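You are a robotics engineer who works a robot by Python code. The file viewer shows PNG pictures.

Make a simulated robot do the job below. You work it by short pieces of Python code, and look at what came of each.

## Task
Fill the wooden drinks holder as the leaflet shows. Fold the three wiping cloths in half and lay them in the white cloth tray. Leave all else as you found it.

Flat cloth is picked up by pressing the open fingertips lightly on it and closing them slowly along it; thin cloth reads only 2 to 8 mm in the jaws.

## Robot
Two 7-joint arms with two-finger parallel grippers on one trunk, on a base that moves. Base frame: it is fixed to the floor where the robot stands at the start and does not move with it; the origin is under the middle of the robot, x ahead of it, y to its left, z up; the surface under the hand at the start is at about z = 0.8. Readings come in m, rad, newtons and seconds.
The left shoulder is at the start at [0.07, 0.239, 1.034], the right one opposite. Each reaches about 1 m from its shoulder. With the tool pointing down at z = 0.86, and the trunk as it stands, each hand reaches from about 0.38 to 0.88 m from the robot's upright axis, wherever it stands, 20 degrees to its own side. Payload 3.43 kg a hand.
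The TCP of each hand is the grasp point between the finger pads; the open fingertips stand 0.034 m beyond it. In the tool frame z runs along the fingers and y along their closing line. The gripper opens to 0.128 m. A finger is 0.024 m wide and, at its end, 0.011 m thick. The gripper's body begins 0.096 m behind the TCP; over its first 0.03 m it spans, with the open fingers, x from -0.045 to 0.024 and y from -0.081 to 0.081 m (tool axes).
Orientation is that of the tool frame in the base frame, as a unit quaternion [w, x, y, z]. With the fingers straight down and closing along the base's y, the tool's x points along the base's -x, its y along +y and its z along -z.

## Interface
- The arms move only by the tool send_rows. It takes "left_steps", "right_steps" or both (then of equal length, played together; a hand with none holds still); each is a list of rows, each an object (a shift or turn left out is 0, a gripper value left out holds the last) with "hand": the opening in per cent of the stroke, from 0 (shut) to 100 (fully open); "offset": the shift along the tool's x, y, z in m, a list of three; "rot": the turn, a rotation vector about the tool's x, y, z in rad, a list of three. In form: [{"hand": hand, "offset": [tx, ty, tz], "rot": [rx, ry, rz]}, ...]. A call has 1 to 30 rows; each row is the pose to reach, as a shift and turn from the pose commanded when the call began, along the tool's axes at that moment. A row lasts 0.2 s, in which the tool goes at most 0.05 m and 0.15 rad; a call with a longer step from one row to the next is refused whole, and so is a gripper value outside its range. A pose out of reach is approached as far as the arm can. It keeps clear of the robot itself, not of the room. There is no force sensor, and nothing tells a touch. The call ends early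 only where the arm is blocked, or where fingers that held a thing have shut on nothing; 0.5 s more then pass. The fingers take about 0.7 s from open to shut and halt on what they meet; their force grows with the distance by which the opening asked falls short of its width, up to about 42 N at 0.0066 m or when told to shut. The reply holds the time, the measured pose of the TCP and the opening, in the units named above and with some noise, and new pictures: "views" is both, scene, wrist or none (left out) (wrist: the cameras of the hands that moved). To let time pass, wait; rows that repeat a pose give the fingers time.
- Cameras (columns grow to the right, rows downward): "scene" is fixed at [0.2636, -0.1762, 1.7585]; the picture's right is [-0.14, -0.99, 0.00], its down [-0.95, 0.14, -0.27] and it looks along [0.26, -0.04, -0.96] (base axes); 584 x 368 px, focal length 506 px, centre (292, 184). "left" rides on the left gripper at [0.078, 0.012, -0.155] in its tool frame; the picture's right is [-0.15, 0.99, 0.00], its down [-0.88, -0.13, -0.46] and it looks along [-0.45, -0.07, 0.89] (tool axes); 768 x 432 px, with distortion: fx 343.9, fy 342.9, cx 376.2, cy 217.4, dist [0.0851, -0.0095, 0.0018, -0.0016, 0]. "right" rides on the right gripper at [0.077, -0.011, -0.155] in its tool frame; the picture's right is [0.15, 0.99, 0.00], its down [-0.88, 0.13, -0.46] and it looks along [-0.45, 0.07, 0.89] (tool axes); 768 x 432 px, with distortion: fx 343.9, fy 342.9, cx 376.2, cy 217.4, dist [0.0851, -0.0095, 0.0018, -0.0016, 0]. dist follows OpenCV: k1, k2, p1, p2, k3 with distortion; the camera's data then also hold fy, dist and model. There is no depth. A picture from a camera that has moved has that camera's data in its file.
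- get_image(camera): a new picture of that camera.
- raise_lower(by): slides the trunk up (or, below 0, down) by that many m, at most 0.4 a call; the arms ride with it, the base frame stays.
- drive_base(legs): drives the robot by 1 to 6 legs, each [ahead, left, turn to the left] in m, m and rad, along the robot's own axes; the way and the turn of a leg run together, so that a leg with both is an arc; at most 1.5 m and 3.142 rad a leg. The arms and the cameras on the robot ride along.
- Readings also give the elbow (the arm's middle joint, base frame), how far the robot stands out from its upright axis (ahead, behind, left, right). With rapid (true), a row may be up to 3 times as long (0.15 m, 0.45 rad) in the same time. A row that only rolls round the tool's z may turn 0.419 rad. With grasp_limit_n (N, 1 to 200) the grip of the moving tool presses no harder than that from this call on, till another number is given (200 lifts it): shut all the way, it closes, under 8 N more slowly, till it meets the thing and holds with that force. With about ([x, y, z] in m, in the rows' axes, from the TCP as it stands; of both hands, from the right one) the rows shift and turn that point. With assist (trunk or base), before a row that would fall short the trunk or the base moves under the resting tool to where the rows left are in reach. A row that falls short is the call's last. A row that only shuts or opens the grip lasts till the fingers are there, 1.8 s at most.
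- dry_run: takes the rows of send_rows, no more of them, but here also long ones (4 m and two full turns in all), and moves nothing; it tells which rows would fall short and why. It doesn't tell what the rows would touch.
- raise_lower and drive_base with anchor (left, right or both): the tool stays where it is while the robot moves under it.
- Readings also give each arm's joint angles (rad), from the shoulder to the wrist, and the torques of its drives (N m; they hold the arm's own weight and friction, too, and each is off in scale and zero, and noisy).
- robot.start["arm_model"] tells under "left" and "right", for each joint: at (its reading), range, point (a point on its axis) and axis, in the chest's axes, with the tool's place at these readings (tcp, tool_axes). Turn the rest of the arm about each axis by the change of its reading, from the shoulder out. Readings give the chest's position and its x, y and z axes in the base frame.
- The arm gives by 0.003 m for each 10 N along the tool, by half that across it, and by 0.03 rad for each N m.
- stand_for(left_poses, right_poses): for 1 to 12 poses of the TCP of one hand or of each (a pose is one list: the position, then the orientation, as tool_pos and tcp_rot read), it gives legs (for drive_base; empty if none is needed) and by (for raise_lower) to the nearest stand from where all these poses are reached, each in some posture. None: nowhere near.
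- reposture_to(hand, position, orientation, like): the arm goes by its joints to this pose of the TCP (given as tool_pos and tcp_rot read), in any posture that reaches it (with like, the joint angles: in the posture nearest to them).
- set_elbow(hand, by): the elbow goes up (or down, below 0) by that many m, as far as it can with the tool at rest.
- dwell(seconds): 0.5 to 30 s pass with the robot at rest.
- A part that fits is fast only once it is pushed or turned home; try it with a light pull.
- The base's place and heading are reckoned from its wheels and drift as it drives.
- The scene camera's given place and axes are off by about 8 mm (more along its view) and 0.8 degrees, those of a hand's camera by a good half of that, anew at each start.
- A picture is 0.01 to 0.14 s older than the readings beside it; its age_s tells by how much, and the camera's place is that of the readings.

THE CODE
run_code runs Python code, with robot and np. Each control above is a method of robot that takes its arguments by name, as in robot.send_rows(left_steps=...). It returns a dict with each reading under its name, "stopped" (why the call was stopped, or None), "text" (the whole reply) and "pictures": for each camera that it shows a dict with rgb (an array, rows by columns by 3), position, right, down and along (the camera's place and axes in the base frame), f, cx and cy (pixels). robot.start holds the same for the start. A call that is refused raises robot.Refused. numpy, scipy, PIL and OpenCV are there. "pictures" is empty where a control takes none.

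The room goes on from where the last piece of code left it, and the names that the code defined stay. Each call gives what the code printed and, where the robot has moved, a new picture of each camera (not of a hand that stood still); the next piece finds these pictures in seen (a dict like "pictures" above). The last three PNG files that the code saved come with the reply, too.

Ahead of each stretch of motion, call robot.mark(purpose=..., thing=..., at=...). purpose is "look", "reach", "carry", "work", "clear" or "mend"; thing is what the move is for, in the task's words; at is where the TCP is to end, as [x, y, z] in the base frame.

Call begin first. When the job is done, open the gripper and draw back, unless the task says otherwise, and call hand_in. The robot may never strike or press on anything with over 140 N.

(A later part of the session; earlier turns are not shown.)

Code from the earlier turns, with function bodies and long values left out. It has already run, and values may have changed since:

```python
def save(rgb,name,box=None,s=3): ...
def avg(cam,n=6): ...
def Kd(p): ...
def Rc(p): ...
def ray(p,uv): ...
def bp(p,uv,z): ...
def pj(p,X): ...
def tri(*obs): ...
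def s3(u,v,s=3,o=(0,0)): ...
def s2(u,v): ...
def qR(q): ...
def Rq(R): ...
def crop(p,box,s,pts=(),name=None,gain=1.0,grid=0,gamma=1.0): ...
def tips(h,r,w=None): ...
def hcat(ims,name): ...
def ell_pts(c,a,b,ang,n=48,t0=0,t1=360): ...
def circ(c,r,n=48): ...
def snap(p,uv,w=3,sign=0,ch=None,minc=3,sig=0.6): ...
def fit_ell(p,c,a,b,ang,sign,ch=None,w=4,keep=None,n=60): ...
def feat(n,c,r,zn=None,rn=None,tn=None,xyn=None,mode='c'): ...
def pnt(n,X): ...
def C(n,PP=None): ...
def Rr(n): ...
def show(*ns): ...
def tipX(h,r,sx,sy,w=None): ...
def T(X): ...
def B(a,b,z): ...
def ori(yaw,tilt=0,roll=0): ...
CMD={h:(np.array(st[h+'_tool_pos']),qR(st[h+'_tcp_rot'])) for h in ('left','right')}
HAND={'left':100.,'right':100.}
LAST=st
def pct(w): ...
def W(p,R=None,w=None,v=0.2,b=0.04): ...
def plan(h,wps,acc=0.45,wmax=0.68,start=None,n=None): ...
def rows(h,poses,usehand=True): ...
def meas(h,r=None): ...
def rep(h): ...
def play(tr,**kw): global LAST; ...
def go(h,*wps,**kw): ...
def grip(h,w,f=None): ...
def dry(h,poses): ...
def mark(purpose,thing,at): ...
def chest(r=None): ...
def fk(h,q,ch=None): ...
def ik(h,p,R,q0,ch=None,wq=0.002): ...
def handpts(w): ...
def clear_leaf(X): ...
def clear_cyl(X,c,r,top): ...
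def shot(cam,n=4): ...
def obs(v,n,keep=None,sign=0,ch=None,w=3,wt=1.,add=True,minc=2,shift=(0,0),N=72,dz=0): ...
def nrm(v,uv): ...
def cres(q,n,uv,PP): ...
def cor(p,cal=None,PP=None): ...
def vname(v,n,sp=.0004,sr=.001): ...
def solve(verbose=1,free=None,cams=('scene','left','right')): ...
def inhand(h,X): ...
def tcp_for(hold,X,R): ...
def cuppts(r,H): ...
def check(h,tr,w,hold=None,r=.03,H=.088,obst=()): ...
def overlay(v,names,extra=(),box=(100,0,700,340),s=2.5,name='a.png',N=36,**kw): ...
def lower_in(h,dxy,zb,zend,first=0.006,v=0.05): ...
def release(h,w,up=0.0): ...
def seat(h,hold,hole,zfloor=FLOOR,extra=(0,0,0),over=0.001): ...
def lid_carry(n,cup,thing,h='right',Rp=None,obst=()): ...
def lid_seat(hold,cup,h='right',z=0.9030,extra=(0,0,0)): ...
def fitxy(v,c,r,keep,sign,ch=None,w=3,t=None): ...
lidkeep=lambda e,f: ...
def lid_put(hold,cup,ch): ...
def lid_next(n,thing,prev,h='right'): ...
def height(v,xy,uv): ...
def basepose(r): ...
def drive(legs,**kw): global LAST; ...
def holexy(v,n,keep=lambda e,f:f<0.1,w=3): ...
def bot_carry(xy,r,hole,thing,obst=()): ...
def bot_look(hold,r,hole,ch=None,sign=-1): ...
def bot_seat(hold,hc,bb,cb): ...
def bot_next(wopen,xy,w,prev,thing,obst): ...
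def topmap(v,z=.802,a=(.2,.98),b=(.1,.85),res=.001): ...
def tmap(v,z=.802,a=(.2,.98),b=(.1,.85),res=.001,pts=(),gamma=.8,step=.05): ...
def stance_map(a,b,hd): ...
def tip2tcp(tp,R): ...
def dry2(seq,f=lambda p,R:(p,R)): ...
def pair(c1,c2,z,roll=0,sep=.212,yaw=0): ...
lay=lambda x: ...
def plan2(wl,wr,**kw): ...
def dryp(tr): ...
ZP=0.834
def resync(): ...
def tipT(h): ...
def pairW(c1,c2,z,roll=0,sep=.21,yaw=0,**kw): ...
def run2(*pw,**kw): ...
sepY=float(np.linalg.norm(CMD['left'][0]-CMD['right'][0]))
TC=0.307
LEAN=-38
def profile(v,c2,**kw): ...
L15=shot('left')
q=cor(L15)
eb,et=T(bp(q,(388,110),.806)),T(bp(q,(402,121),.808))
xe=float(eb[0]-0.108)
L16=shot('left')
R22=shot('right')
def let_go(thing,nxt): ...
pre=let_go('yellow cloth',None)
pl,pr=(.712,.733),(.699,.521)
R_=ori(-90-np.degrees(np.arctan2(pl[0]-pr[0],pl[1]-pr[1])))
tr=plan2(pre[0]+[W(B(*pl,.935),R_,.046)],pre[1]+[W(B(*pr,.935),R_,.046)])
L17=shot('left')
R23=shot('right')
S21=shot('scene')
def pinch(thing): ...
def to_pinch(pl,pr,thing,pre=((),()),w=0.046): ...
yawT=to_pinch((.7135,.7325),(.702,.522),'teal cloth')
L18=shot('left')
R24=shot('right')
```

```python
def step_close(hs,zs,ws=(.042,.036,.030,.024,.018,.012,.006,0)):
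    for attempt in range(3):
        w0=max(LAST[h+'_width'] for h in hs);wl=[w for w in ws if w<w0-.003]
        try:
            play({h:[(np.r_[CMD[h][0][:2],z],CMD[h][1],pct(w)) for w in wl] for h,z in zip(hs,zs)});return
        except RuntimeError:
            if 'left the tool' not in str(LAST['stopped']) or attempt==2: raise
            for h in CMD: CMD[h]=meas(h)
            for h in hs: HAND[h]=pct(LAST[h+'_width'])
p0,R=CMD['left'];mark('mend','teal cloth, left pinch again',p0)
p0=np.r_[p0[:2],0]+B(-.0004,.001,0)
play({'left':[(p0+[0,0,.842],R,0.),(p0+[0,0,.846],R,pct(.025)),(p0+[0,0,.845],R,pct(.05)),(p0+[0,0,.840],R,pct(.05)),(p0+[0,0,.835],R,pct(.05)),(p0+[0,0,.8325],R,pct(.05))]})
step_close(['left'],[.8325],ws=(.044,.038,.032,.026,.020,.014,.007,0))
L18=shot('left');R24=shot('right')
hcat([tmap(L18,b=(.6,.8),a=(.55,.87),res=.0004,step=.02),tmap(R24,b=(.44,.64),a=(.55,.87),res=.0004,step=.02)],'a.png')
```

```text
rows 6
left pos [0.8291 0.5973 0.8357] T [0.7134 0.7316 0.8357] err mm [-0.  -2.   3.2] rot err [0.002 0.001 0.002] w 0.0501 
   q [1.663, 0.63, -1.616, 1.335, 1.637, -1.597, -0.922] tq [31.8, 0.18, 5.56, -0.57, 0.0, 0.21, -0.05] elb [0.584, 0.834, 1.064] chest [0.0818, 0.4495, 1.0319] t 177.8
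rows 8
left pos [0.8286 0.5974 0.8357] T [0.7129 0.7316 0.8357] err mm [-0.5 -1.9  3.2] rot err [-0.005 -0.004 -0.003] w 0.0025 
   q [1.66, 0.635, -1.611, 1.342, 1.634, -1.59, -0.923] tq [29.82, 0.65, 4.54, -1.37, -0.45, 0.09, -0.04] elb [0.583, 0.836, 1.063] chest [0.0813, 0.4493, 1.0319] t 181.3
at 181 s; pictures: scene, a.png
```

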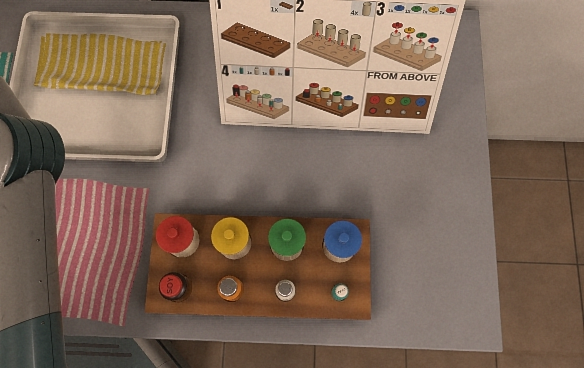

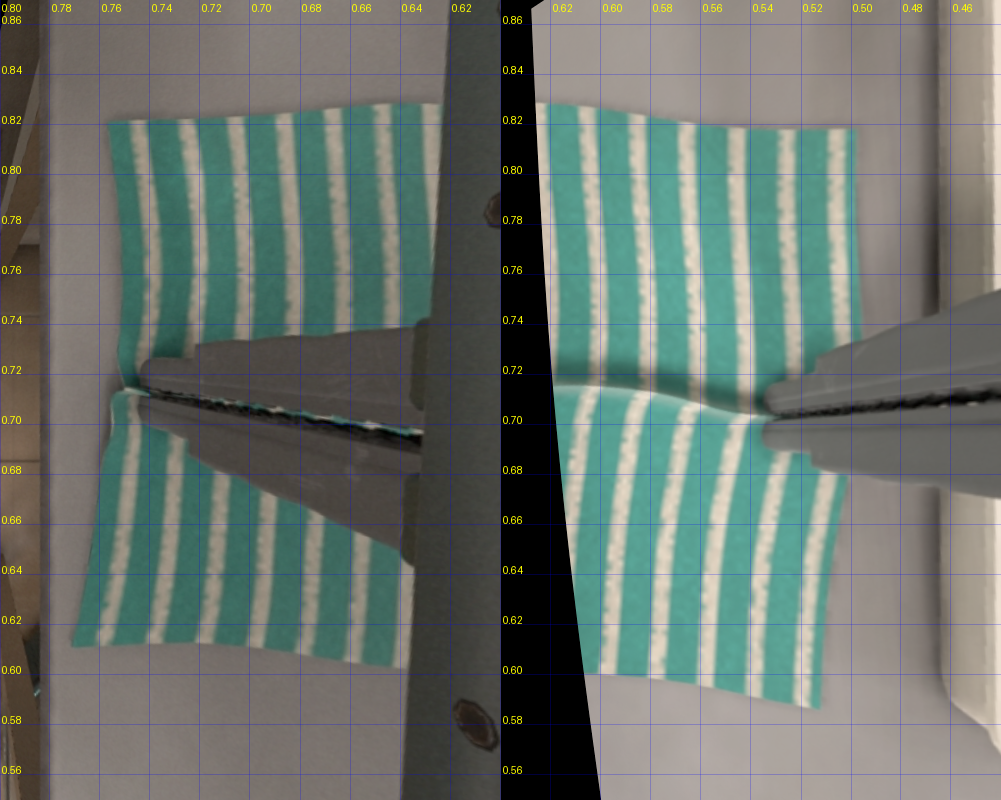

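```python
sepT=float(np.linalg.norm((CMD['left'][0]-CMD['right'][0])[:2]));mid=(tipT('left')+tipT('right'))/2;print(sepT,mid)
def pairW(c1,c2,z,roll=0,sep=.21,yaw=0,dl=(0,0,0),dr=(0,0,0),**kw):
    return [W(p+B(*d),R,**kw) for (p,R),d in zip(pair(c1,c2,z,roll,sep,yaw),(dl,dr))]
LEAN=-32
mark('carry','teal cloth, folded in half by the lift, to the white tray',pair(.636,TC,.818,LEAN,sepT)[0][0])
run2(pairW(mid[0],mid[1],.925,0,sepT,yawT,v=.09,b=.03),pairW(.715,.585,.972,-6,sepT,0,v=.13,b=.04),pairW(.746,TC+.02,.972,LEAN,sepT,v=.18,b=.03),pairW(.746,TC,.95,LEAN,sepT,v=.08,dl=(0,0,-.005)))
L19=shot('left');R25=shot('right')
hcat([crop(L19,(200,0,620,330),2.2,gamma=.7),crop(R25,(200,0,620,330),2.2)],'a.png')
```

```text
0.21179107629926236 [0.7075 0.6277 0.7988]
19 every row is in reach
rows 19
left pos [0.7891 0.28   0.9737] T [0.7289 0.4121 0.9737] err mm [ 0.7 -0.9 -0.1] rot err [ 0.006  0.003 -0.   ] w 0.0025 
   q [1.871, 0.148, -1.62, 1.45, 1.323, -1.457, -0.251] tq [34.55, 2.85, 6.74, -3.03, -0.76, -0.03, -0.14] elb [0.596, 0.634, 1.157] chest [0.0819, 0.4471, 1.032] t 186.5
right pos [0.7523 0.0718 0.978 ] T [0.7286 0.2007 0.978 ] err mm [ 0.5 -0.5 -0.8] rot err [0.001 0.002 0.003] w 0.0022 
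   q [2.14, 0.719, -2.014, 1.731, -1.641, 1.138, -0.543] tq [18.83, -4.9, 9.58, -2.95, -0.77, -0.02, -0.13] elb [0.353, -0.105, 1.205] chest [0.0819, 0.4471, 1.032] t 186.5
at 187 s; pictures: scene, right, left, a.png
```

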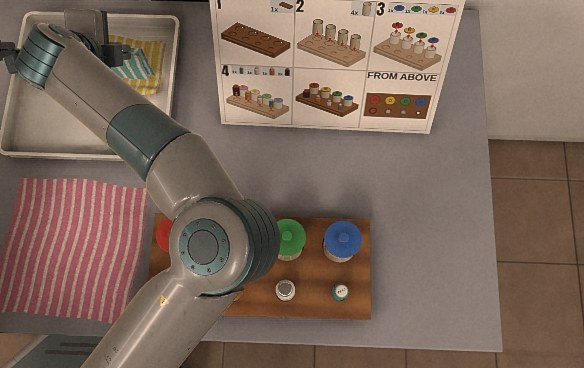

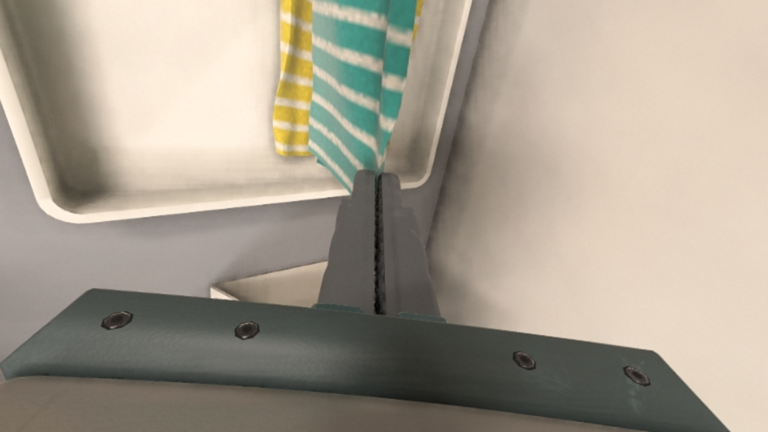

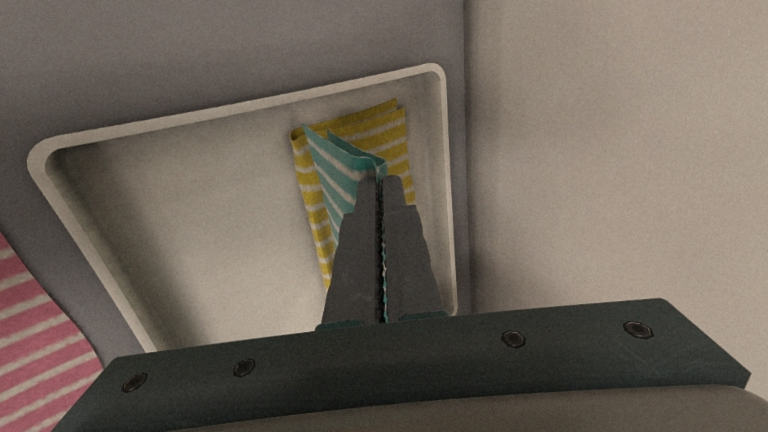

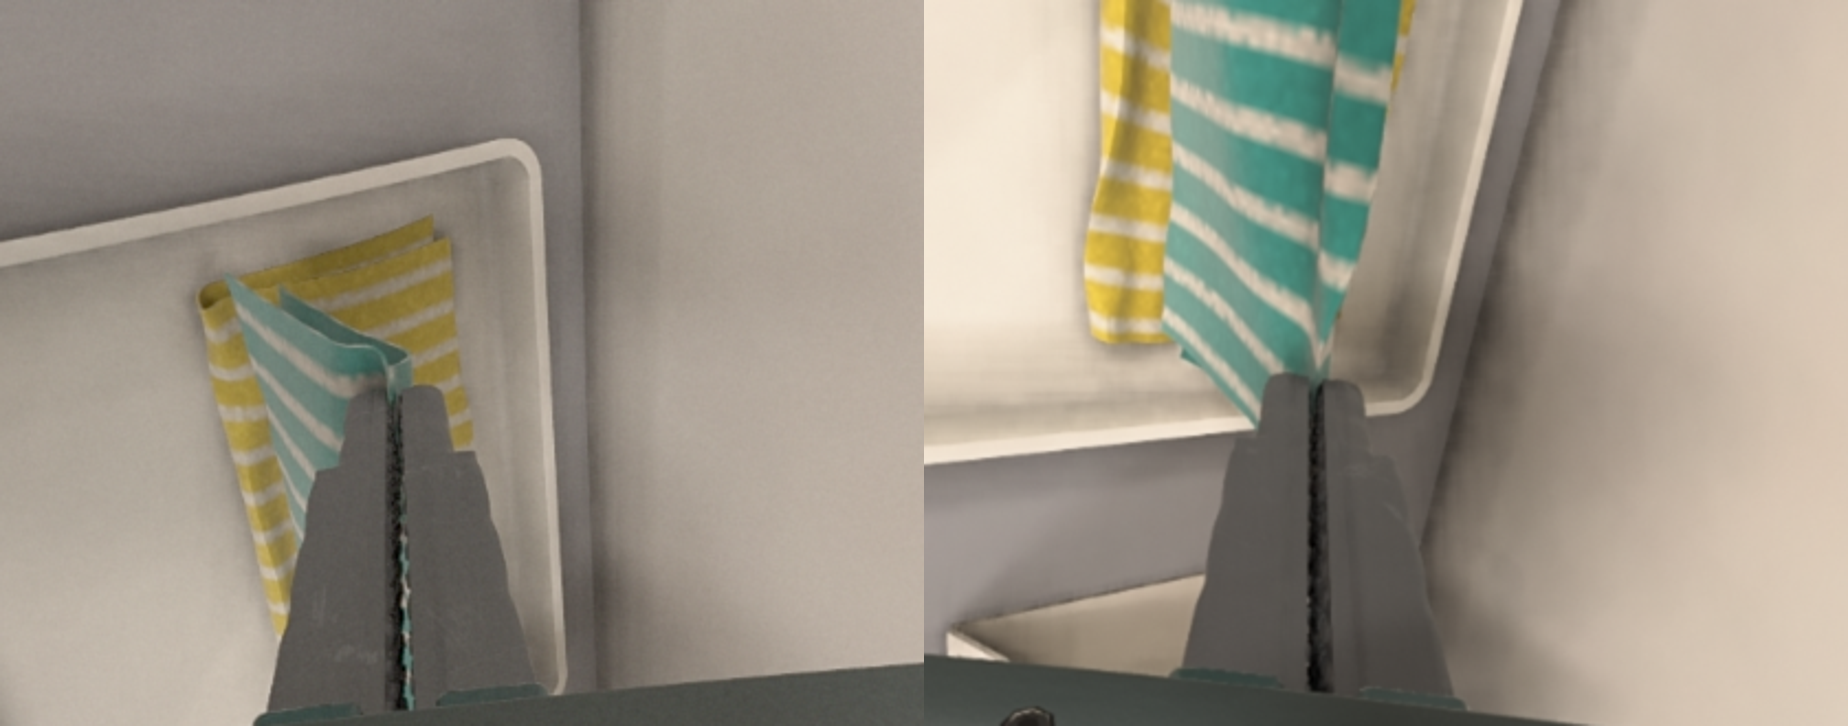

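```python
q=cor(L19);print(T(bp(q,(304,126),.845)),T(bp(q,(328,130),.843)),T(bp(cor(R25),(309,146),.838)))
run2(pairW(.739,TC,.917,LEAN,sepT,v=.06,b=.01,dl=(0,0,-.007)),pairW(.707,TC,.906,LEAN,sepT,v=.05,b=.015,dl=(0,0,-.007)),pairW(.673,TC,.872,LEAN,sepT,v=.06,b=.015,dl=(.003,0,-.005)),pairW(.644,TC,.832,LEAN,sepT,v=.06,b=.008,dl=(.007,0,0)),pairW(.633,TC,.818,LEAN,sepT,v=.04,dl=(.008,0,0)))
L20=shot('left');R26=shot('right')
hcat([crop(L20,(250,0,670,330),2.2,gamma=.7),crop(R26,(250,0,670,330),2.2)],'a.png')
```

```text
[0.7424 0.4444 0.845 ] [0.7622 0.4364 0.843 ] [0.7514 0.1936 0.838 ]
17 every row is in reach
rows 17
left pos [0.6853 0.2976 0.8474] T [0.6236 0.4115 0.8474] err mm [ 0.3 -1.4  0.6] rot err [0.006 0.    0.   ] w 0.0025 
   q [1.737, 0.192, -1.714, 1.868, 1.134, -1.489, 0.148] tq [31.93, 1.03, 7.09, -2.05, -0.57, -0.16, -0.06] elb [0.611, 0.651, 1.098] chest [0.0814, 0.4469, 1.0319] t 190.6
right pos [0.6408 0.0922 0.8458] T [0.6152 0.2015 0.8458] err mm [ 0.3  0.4 -1. ] rot err [0.001 0.002 0.003] w 0.0022 
   q [2.026, 0.86, -2.114, 2.187, -2.023, 1.122, -0.119] tq [15.44, -4.1, 9.0, -0.87, -0.71, 0.14, -0.18] elb [0.327, -0.148, 1.149] chest [0.0814, 0.4469, 1.0319] t 190.6
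at 191 s; pictures: scene, right, left, a.png
```

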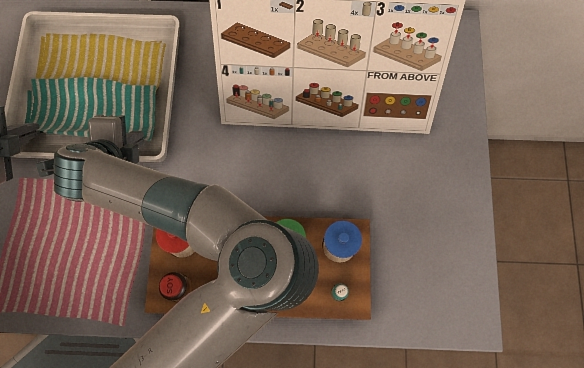

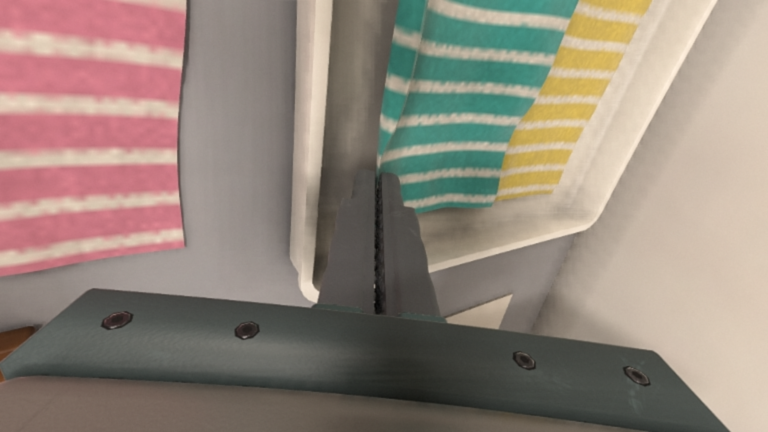

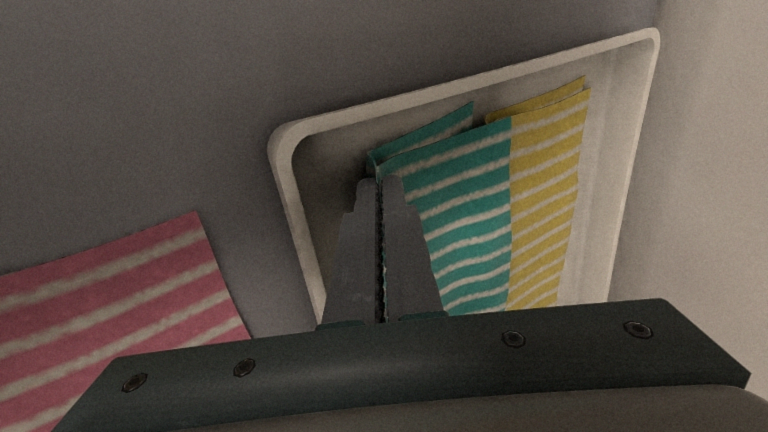

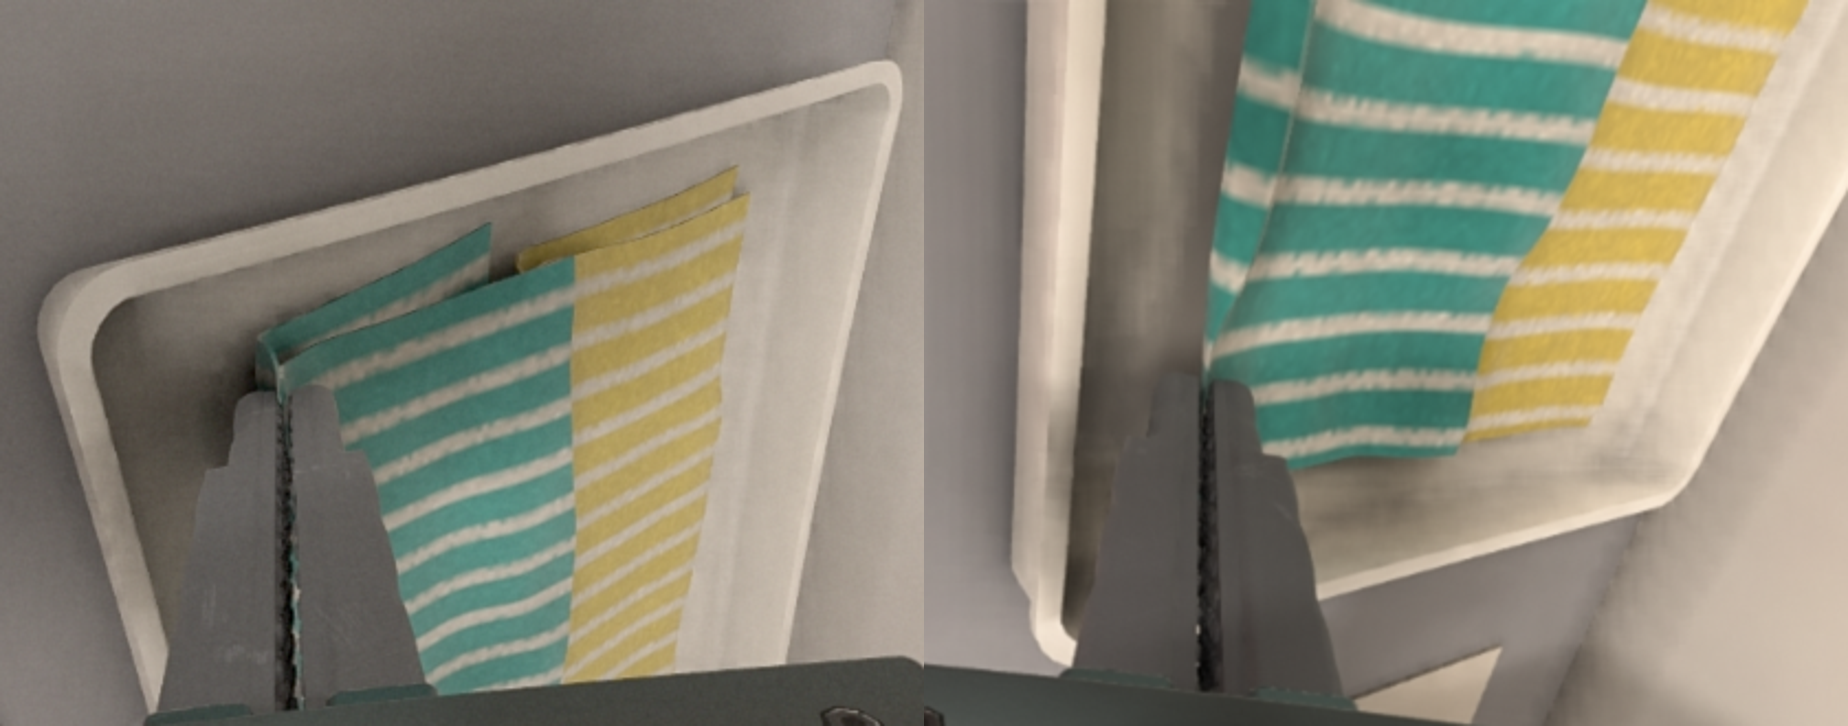

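```python
S22=shot('scene');q=cor(L20)
print('bottom corner',T(bp(q,(473,101),.806)),'top',[T(bp(q,(511,117),z)) for z in(.812,.82)])
print('yellow',T(bp(q,(585,75),.806)),T(bp(q,(590,88),.808)))
X,e=tri((cor(L20),(511,117)),(cor(S22),(32.5,78.5)));print(T(X),e)
hcat([tmap(S22,z=.81,b=(.12,.5),a=(.56,.92),res=.0005,step=.02),tmap(L20,z=.81,b=(.3,.5),a=(.56,.92),res=.0005,step=.02),tmap(R26,z=.81,b=(.12,.32),a=(.56,.92),res=.0005,step=.02)],'a.png')
```

```text
bottom corner [0.7301 0.4483 0.806 ] top [array([0.7613, 0.4306, 0.812 ]), array([0.7515, 0.4336, 0.82  ])]
yellow [0.8543 0.4418 0.806 ] [0.8604 0.4305 0.808 ]
[0.7557 0.4315 0.8153] [array([-1.6,  1. ]), array([-0.4, -0.5])]
at 191 s; pictures: a.png
```

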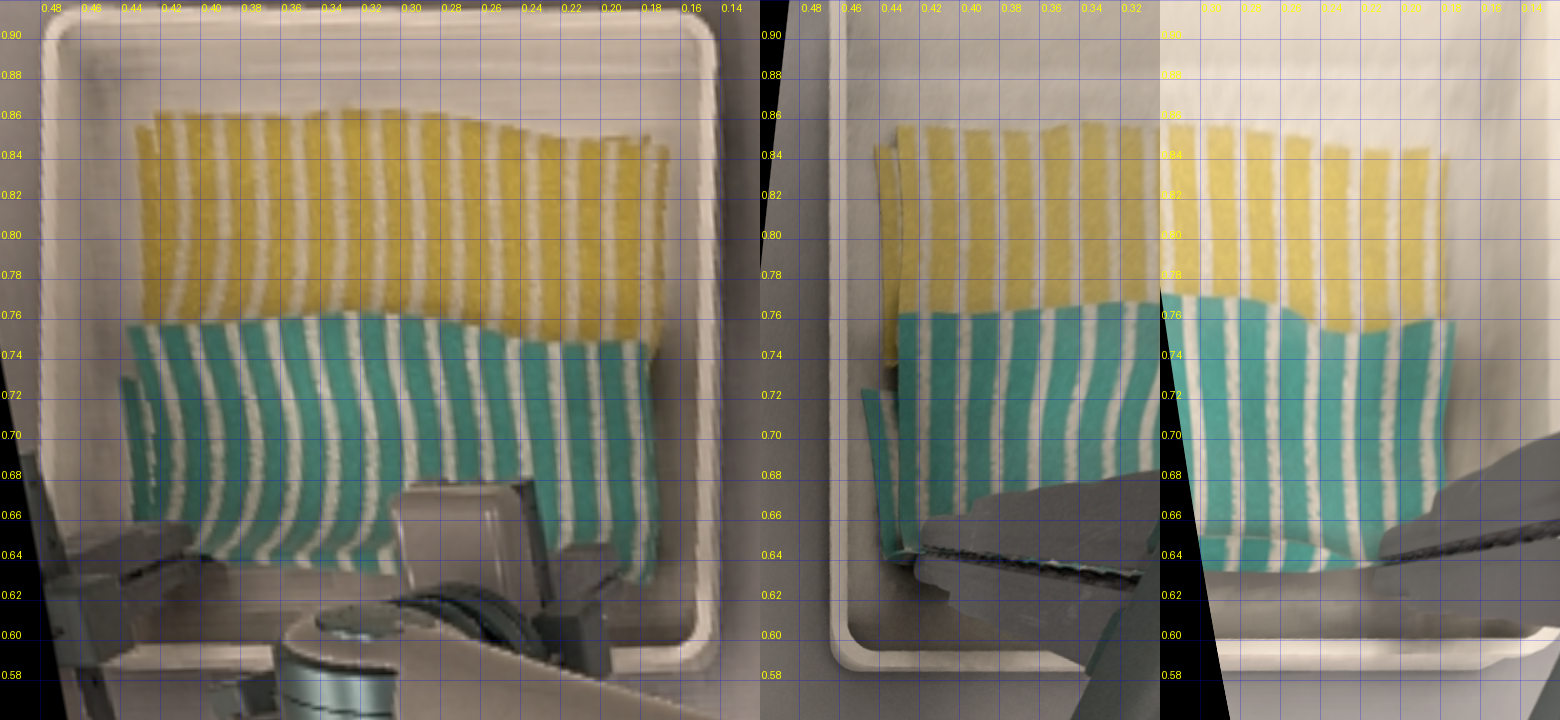

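```python
mark('work','teal cloth, halves drawn even',CMD['left'][0]+B(-.011,0,-.002))
run2([W(CMD['left'][0]+B(-.011,0,-.002),v=.03),W(CMD['right'][0]+B(-.003,0,-.001),v=.03)])
L21=shot('left');S23=shot('scene');q=cor(L21)
hcat([crop(L21,(340,60,620,260),4,gamma=.7,grid=20),crop(S23,(15,60,85,130),10,grid=10)],'a.png')
```

```text
2 every row is in reach
rows 2
left pos [0.6741 0.2999 0.8452] T [0.6121 0.4119 0.8452] err mm [-0.  -1.   0.4] rot err [0.004 0.001 0.001] w 0.0025 
   q [1.74, 0.192, -1.724, 1.902, 1.133, -1.492, 0.185] tq [32.9, 1.64, 6.53, -1.9, -0.61, -0.04, -0.01] elb [0.611, 0.651, 1.1] chest [0.0812, 0.4469, 1.0329] t 191.6
right pos [0.6383 0.0927 0.8454] T [0.6127 0.2016 0.8454] err mm [ 0.8  0.4 -0.4] rot err [0.001 0.002 0.003] w 0.0022 
   q [2.025, 0.862, -2.114, 2.196, -2.028, 1.126, -0.112] tq [15.36, -4.62, 8.75, -0.87, -0.9, 0.0, -0.13] elb [0.327, -0.149, 1.149] chest [0.0812, 0.4469, 1.0329] t 191.6
at 192 s; pictures: scene, left, a.png
```

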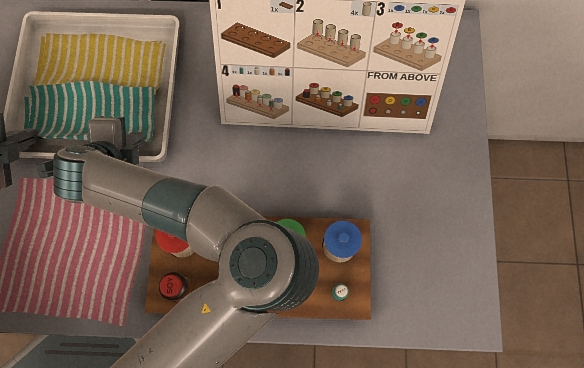

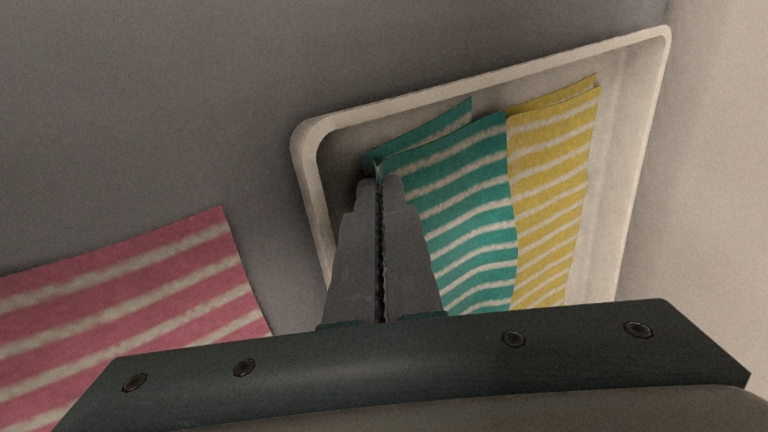

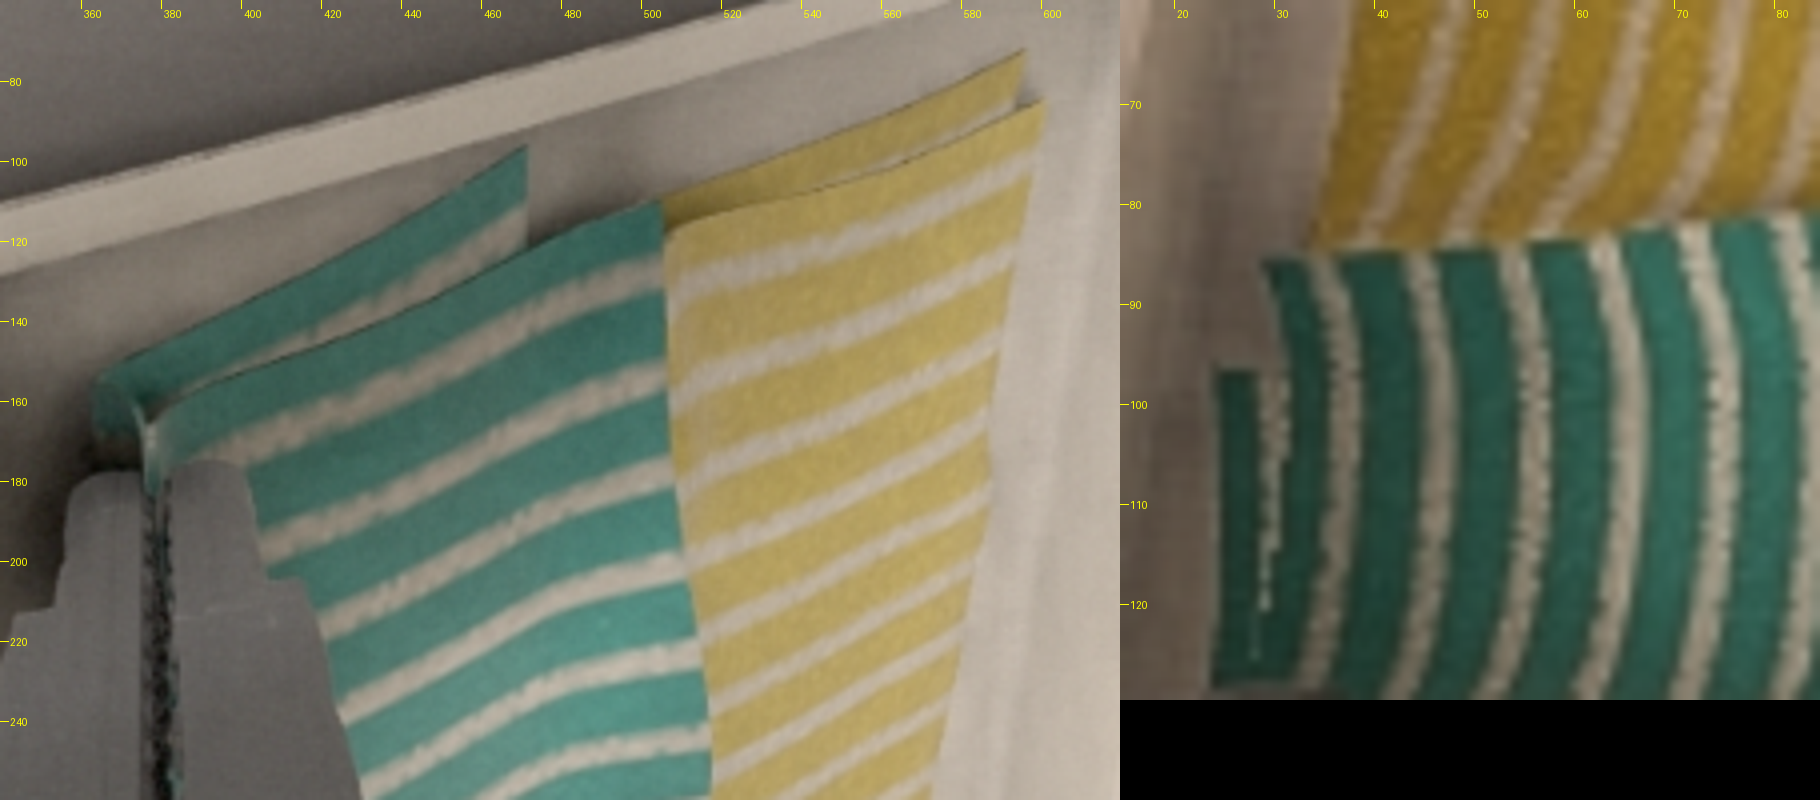

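```python
mark('clear','teal cloth',CMD['left'][0]+B(-.03,0,.04))
play({h:[(CMD[h][0]+[0,0,.006],CMD[h][1],pct(.016))] for h in('left','right')})
pre=[[W(CMD[h][0]-0.035*CMD[h][1][:,2]+[0,0,.004],v=.07,b=.015),W(CMD[h][0]+B(-.06,0,.075),w=.02,v=.15,b=.04)] for h in('left','right')]
pl,pr=(.415,.4135),(.4025,.202)
yawP=-np.degrees(np.arctan2(pl[0]-pr[0],pl[1]-pr[1]));R_=ori(-90+yawP)
tr=plan2(pre[0]+[W(B(*pl,.895),R_,.048)],pre[1]+[W(B(*pr,.895),R_,.048)]);dryp(tr)
print(min(clear_cyl(p+handpts(.048)@R.T,C('c1')+[0,.003,0],.032,.923) for p,R,_ in tr['right']))
mark('reach','pink cloth',B(*pl,ZP));play(tr)
L22=shot('left');R27=shot('right');S24=shot('scene')
hcat([tmap(L22,b=(.28,.48),a=(.25,.57),res=.0004,step=.02),tmap(R27,b=(.13,.33),a=(.25,.57),res=.0004,step=.02)],'a.png')
tmap(S24,z=.81,b=(.12,.5),a=(.56,.92),res=.0004,step=.02).save('b.png')
```

```text
rows 1
left pos [0.6747 0.3001 0.851 ] T [0.6127 0.4122 0.851 ] err mm [ 0.6 -0.8  0.2] rot err [ 0.006  0.003 -0.   ] w 0.0165 
   q [1.749, 0.194, -1.717, 1.901, 1.145, -1.496, 0.176] tq [32.64, 1.83, 7.13, -2.54, -0.74, -0.08, -0.12] elb [0.61, 0.651, 1.104] chest [0.0813, 0.4469, 1.0328] t 192.7
right pos [0.6381 0.0922 0.8512] T [0.6126 0.2011 0.8512] err mm [ 0.6 -0.1 -0.6] rot err [0.002 0.001 0.002] w 0.0162 
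   q [2.033, 0.866, -2.108, 2.194, -2.012, 1.129, -0.122] tq [15.32, -5.04, 9.12, -1.01, -0.87, 0.01, -0.12] elb [0.324, -0.149, 1.152] chest [0.0813, 0.4469, 1.0328] t 192.7
10 every row is in reach
0.043744319599920894
rows 10
left pos [0.4805 0.3342 0.8952] T [0.4155 0.4122 0.8952] err mm [ 0.3 -1.4  0.2] rot err [ 0.004 -0.005  0.002] w 0.0465 
   q [1.766, 0.182, -1.478, 2.065, 1.796, -1.595, 0.262] tq [28.58, 1.71, 6.11, -2.56, -0.17, 0.12, 0.0] elb [0.607, 0.647, 1.119] chest [0.0807, 0.4469, 1.0323] t 195.8
right pos [0.4315 0.1292 0.8945] T [0.4027 0.2018 0.8945] err mm [ 0.2 -0.2 -0.5] rot err [0.003 0.002 0.005] w 0.0465 
   q [2.258, 0.939, -2.061, 2.41, -1.241, 1.347, -0.178] tq [11.68, -7.04, 7.6, -2.13, -0.07, 0.07, -0.19] elb [0.269, -0.161, 1.196] chest [0.0807, 0.4469, 1.0323] t 195.8
at 196 s; pictures: scene, right, left, a.png, b.png
```

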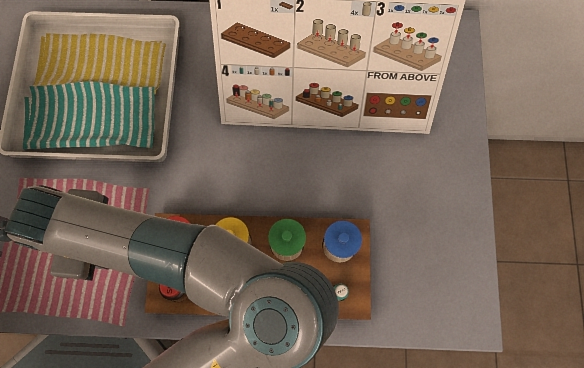

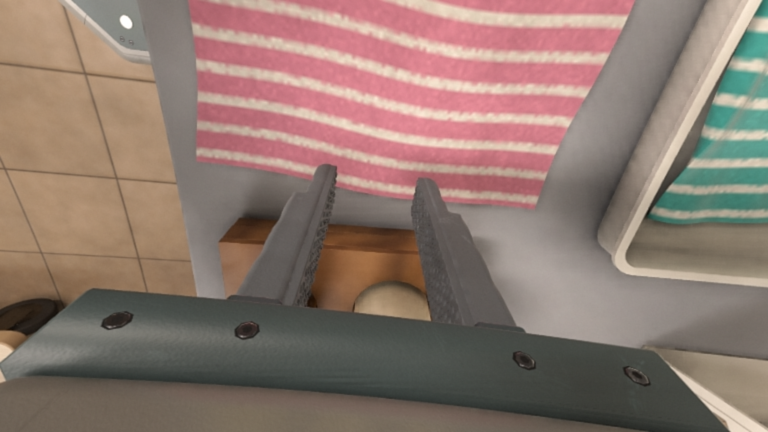

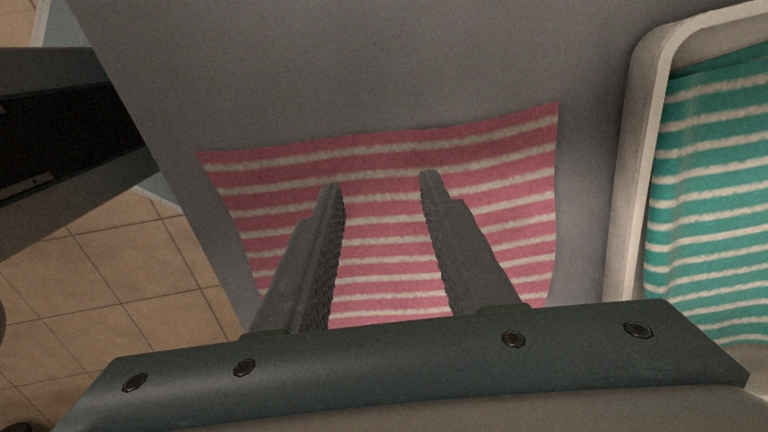

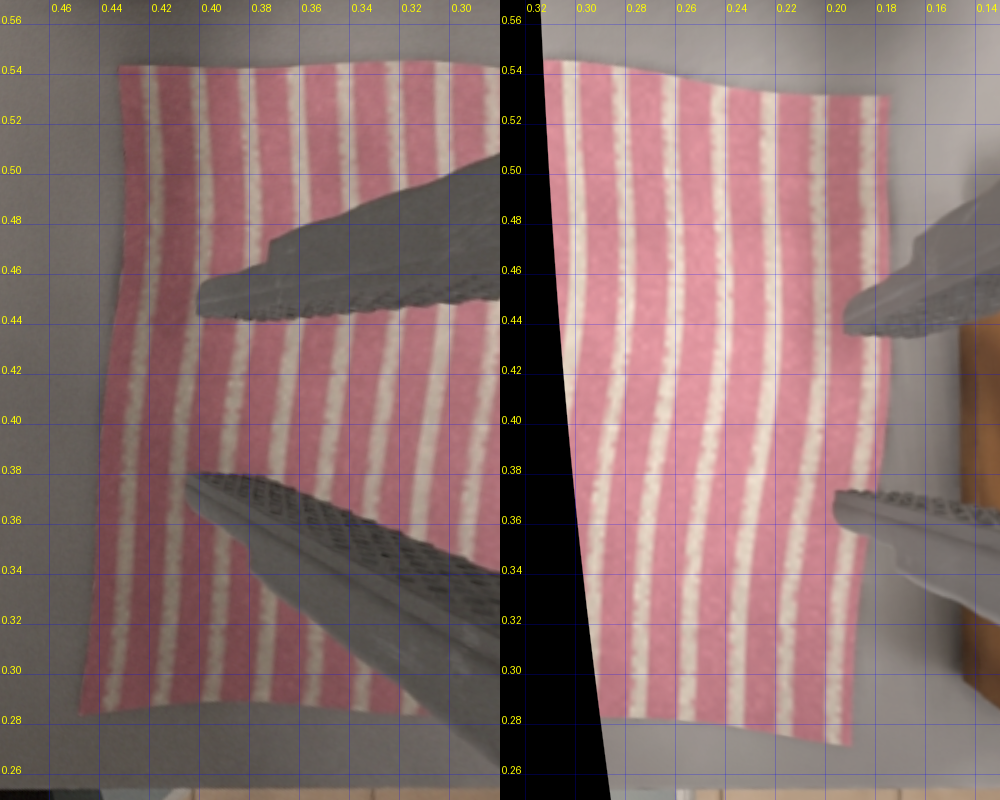

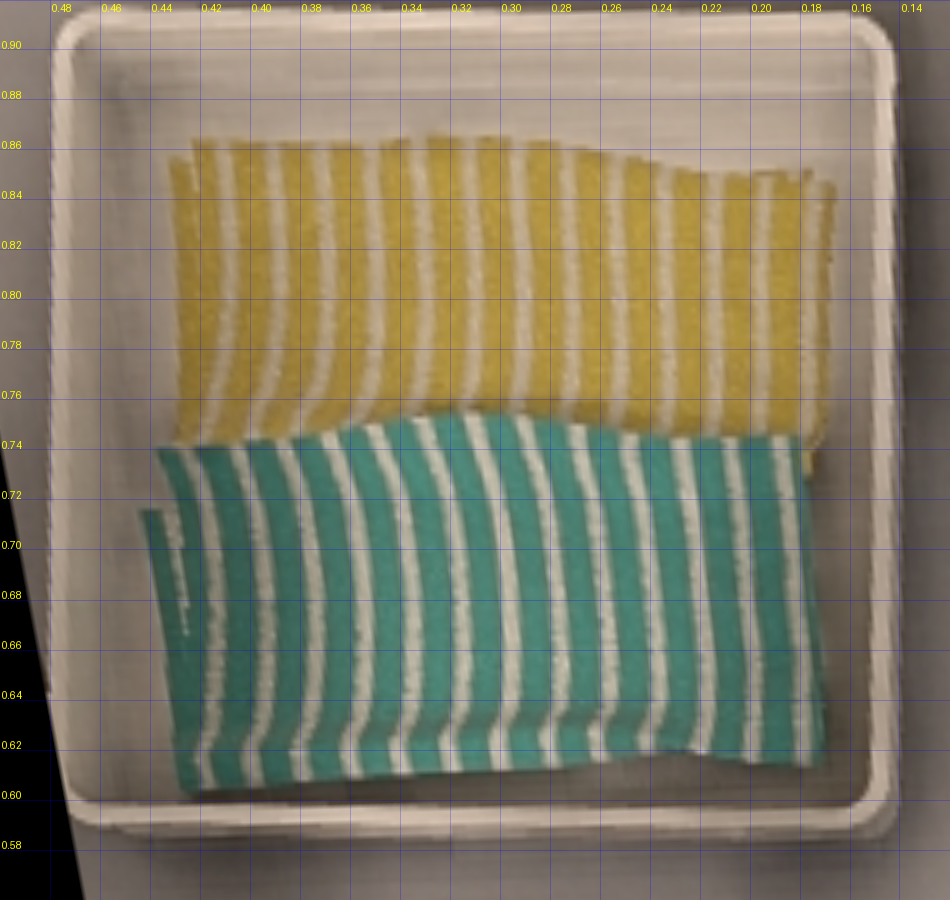

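```python
pl,pr=(.418,.415),(.4058,.202)
wp=[[W(B(*p,ZP+.012),v=.1,b=.005),W(B(*p,z),v=.03)] for p,z in((pl,.8326),(pr,.8333))]
tr=plan2(*wp);dryp(tr);mark('reach','pink cloth',B(*pl,ZP));play(tr)
mark('work','pink cloth pinched on its middle line',CMD['left'][0])
step_close(['left','right'],[.8326,.8333],ws=(.041,.035,.029,.023,.017,.011,.005,0))
L23=shot('left');R28=shot('right')
hcat([tmap(L23,b=(.28,.48),a=(.25,.57),res=.0004,step=.02),tmap(R28,b=(.13,.33),a=(.25,.57),res=.0004,step=.02)],'a.png')
```

```text
5 every row is in reach
rows 5
left pos [0.4837 0.3355 0.8356] T [0.4185 0.414  0.8356] err mm [ 0.3 -1.   3. ] rot err [ 0.005 -0.006  0.   ] w 0.0465 
   q [1.676, 0.185, -1.56, 2.089, 1.669, -1.552, 0.272] tq [24.97, 1.49, 3.83, -1.38, 0.12, 0.29, -0.09] elb [0.614, 0.647, 1.078] chest [0.08, 0.4473, 1.0329] t 197.2
right pos [0.4347 0.1291 0.8355] T [0.4059 0.2023 0.8355] err mm [0.1 0.3 2.2] rot err [0.    0.    0.005] w 0.0465 
   q [2.138, 0.927, -2.126, 2.438, -1.419, 1.269, -0.117] tq [9.85, -6.21, 5.34, -0.4, 0.19, -0.22, -0.18] elb [0.292, -0.162, 1.169] chest [0.08, 0.4473, 1.0329] t 197.2
STOPPED time: 198.8
left_tool_pos: [0.484, 0.3356, 0.8359]
left_tcp_rot: [-0.001, 0.784, 0.621, 0.001]
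left_width: 0.0333
left_joint angles: [1.676, 0.187, -1.557, 2.087, 1.674, -1.552, 0.269]
left_joint torques: [28.86, 2.22, 5.61, -1.58, -0.29, -0.03, 0.02]
left_elbow: [0.614, 0.648, 1.078]
right_tool_pos: [0.4354, 0.1291, 0.8357]
right_tcp_rot: [-0.001, 0.783, 0.622, 0.0]
right_width: 0.0333
right_joint angles: [2.138, 0.927, -2.122, 2.435, -1.412, 1.271, -0.12]
right_joint torques: [12.53, -5.41, 7.62, -1.04, -0.35, -0.06, -0.2]
right_elbow: [0.291, -0.162, 1.168]
left joints allow a turn about the tool's z of: [3.142, -2.793]
right joints allow a turn about the tool's z of: [3.142, -2.793]
trunk travel left (down, up): [-0.513, 0.427]
robot x, y, heading: [0.0771, 0.4497, -0.172]
stands out: [0.57, 0.3, 0.35, 0.65]
chest position: [0.0805, 0.447, 1.032]
chest axes: [[0.9854, -0.1701, -0.0034], [0.1701, 0.9854, 0.0013], [0.0031, -0.0019, 1.0]]
stopped in row 2 (left hand): the held thing left the tool; the commanded pose is now the measured one
left pos [0.484  0.3356 0.8359] T [0.4187 0.4142 0.8359] err mm [ 0.6 -0.9  3.3] rot err [ 0.003 -0.     0.002] w 0.0333 
   q [1.676, 0.187, -1.557, 2.087, 1.674, -1.552, 0.269] tq [28.86, 2.22, 5.61, -1.58, -0.29, -0.03, 0.02] elb [0.614, 0.648, 1.078] chest [0.0805, 0.447, 1.032] t 198.8
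right pos [0.4354 0.1291 0.8357] T [0.4065 0.2024 0.8357] err mm [0.8 0.3 2.4] rot err [0.002 0.001 0.005] w 0.0333 
   q [2.138, 0.927, -2.122, 2.435, -1.412, 1.271, -0.12] tq [12.53, -5.41, 7.62, -1.04, -0.35, -0.06, -0.2] elb [0.291, -0.162, 1.168] chest [0.0805, 0.447, 1.032] t 198.8
rows 6
left pos [0.4832 0.3358 0.8355] T [0.4179 0.4142 0.8355] err mm [-0.8  0.2  2.9] rot err [ 0.001 -0.004 -0.   ] w 0.0031 
   q [1.676, 0.185, -1.559, 2.087, 1.67, -1.553, 0.272] tq [25.67, 1.58, 3.48, -1.5, -0.19, 0.07, -0.05] elb [0.613, 0.646, 1.078] chest [0.0798, 0.4477, 1.0325] t 205.0
right pos [0.4348 0.1296 0.8355] T [0.4059 0.2028 0.8355] err mm [-0.6  0.5  2.2] rot err [ 0.001 -0.002 -0.   ] w 0.0036 
   q [2.135, 0.929, -2.122, 2.436, -1.417, 1.269, -0.12] tq [10.58, -5.51, 5.11, -0.88, -0.36, 0.37, -0.18] elb [0.291, -0.162, 1.167] chest [0.0798, 0.4477, 1.0325] t 205.0
at 205 s; pictures: scene, right, left, a.png
```

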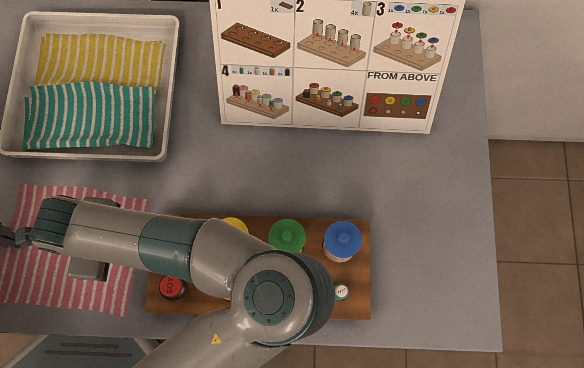

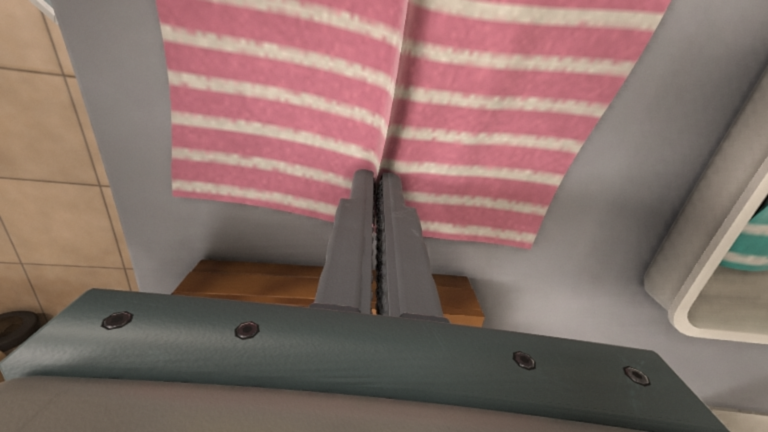

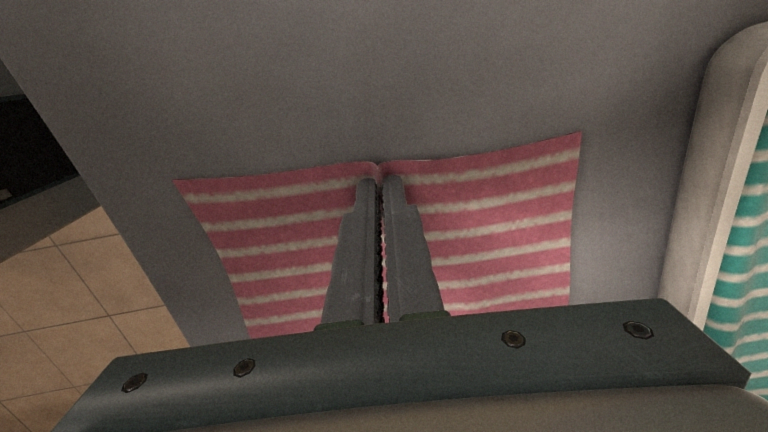

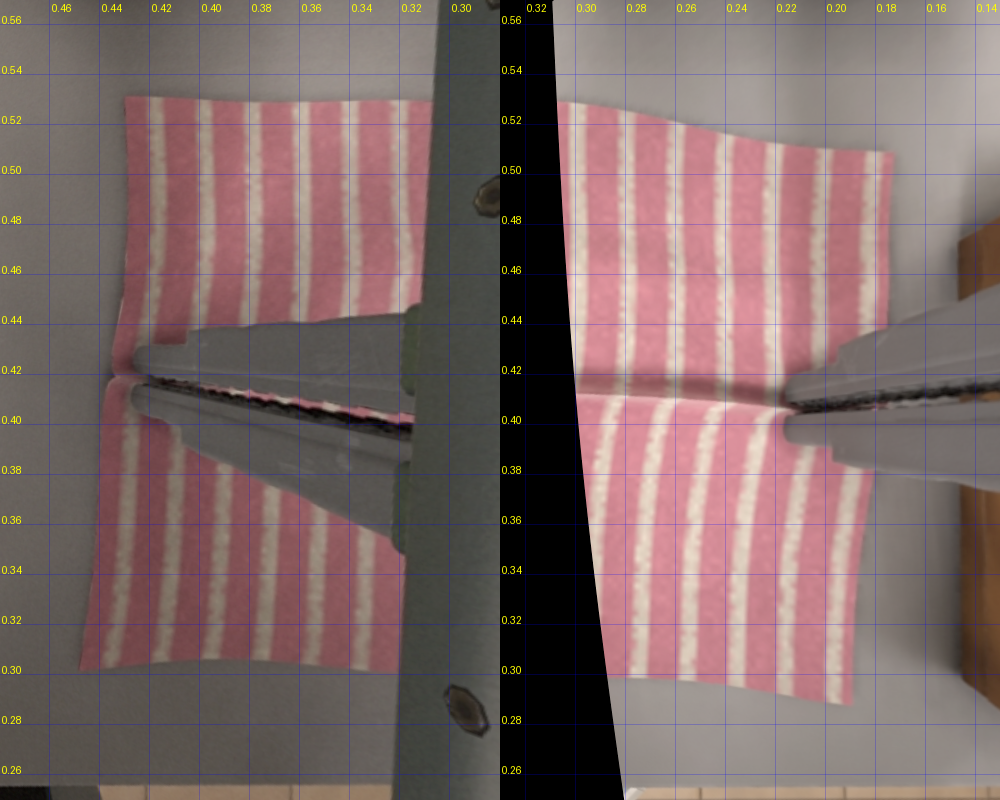

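```python
sepP=float(np.linalg.norm((CMD['left'][0]-CMD['right'][0])[:2]));mid=(tipT('left')+tipT('right'))/2;print(sepP,mid)
LEAN=-38
mark('carry','pink cloth, folded in half by the lift, to the white tray',pair(.69,TC,.826,LEAN,sepP)[0][0])
run2(pairW(mid[0],mid[1],.925,0,sepP,yawP,v=.09,b=.03),pairW(.47,TC,.975,-5,sepP,0,v=.13,b=.04),pairW(.785,TC,.975,LEAN,sepP,v=.18,b=.02),pairW(.802,TC,.955,LEAN,sepP,v=.08))
L24=shot('left');R29=shot('right')
hcat([crop(L24,(200,0,620,330),2.2,gamma=.7),crop(R29,(200,0,620,330),2.2)],'a.png')
```

```text
0.2121419571890483 [0.4126 0.3084 0.799 ]
20 every row is in reach
rows 20
left pos [0.8403 0.2723 0.9825] T [0.7806 0.4134 0.9825] err mm [-0.4  0.4  0.7] rot err [-0.001  0.004 -0.005] w 0.0028 
   q [1.827, 0.127, -1.592, 1.337, 1.192, -1.405, -0.332] tq [35.35, 2.95, 6.01, -2.93, -0.97, 0.05, 0.0] elb [0.6, 0.624, 1.141] chest [0.0819, 0.447, 1.032] t 209.6
right pos [0.8032 0.0627 0.9816] T [0.7803 0.2005 0.9816] err mm [-0.8 -0.2 -0.2] rot err [0.003 0.001 0.001] w 0.0022 
   q [2.089, 0.677, -2.007, 1.623, -1.735, 1.052, -0.553] tq [19.32, -3.5, 9.14, -2.62, -1.02, -0.08, -0.13] elb [0.372, -0.094, 1.195] chest [0.0819, 0.447, 1.032] t 209.6
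at 210 s; pictures: scene, right, left, a.png
```

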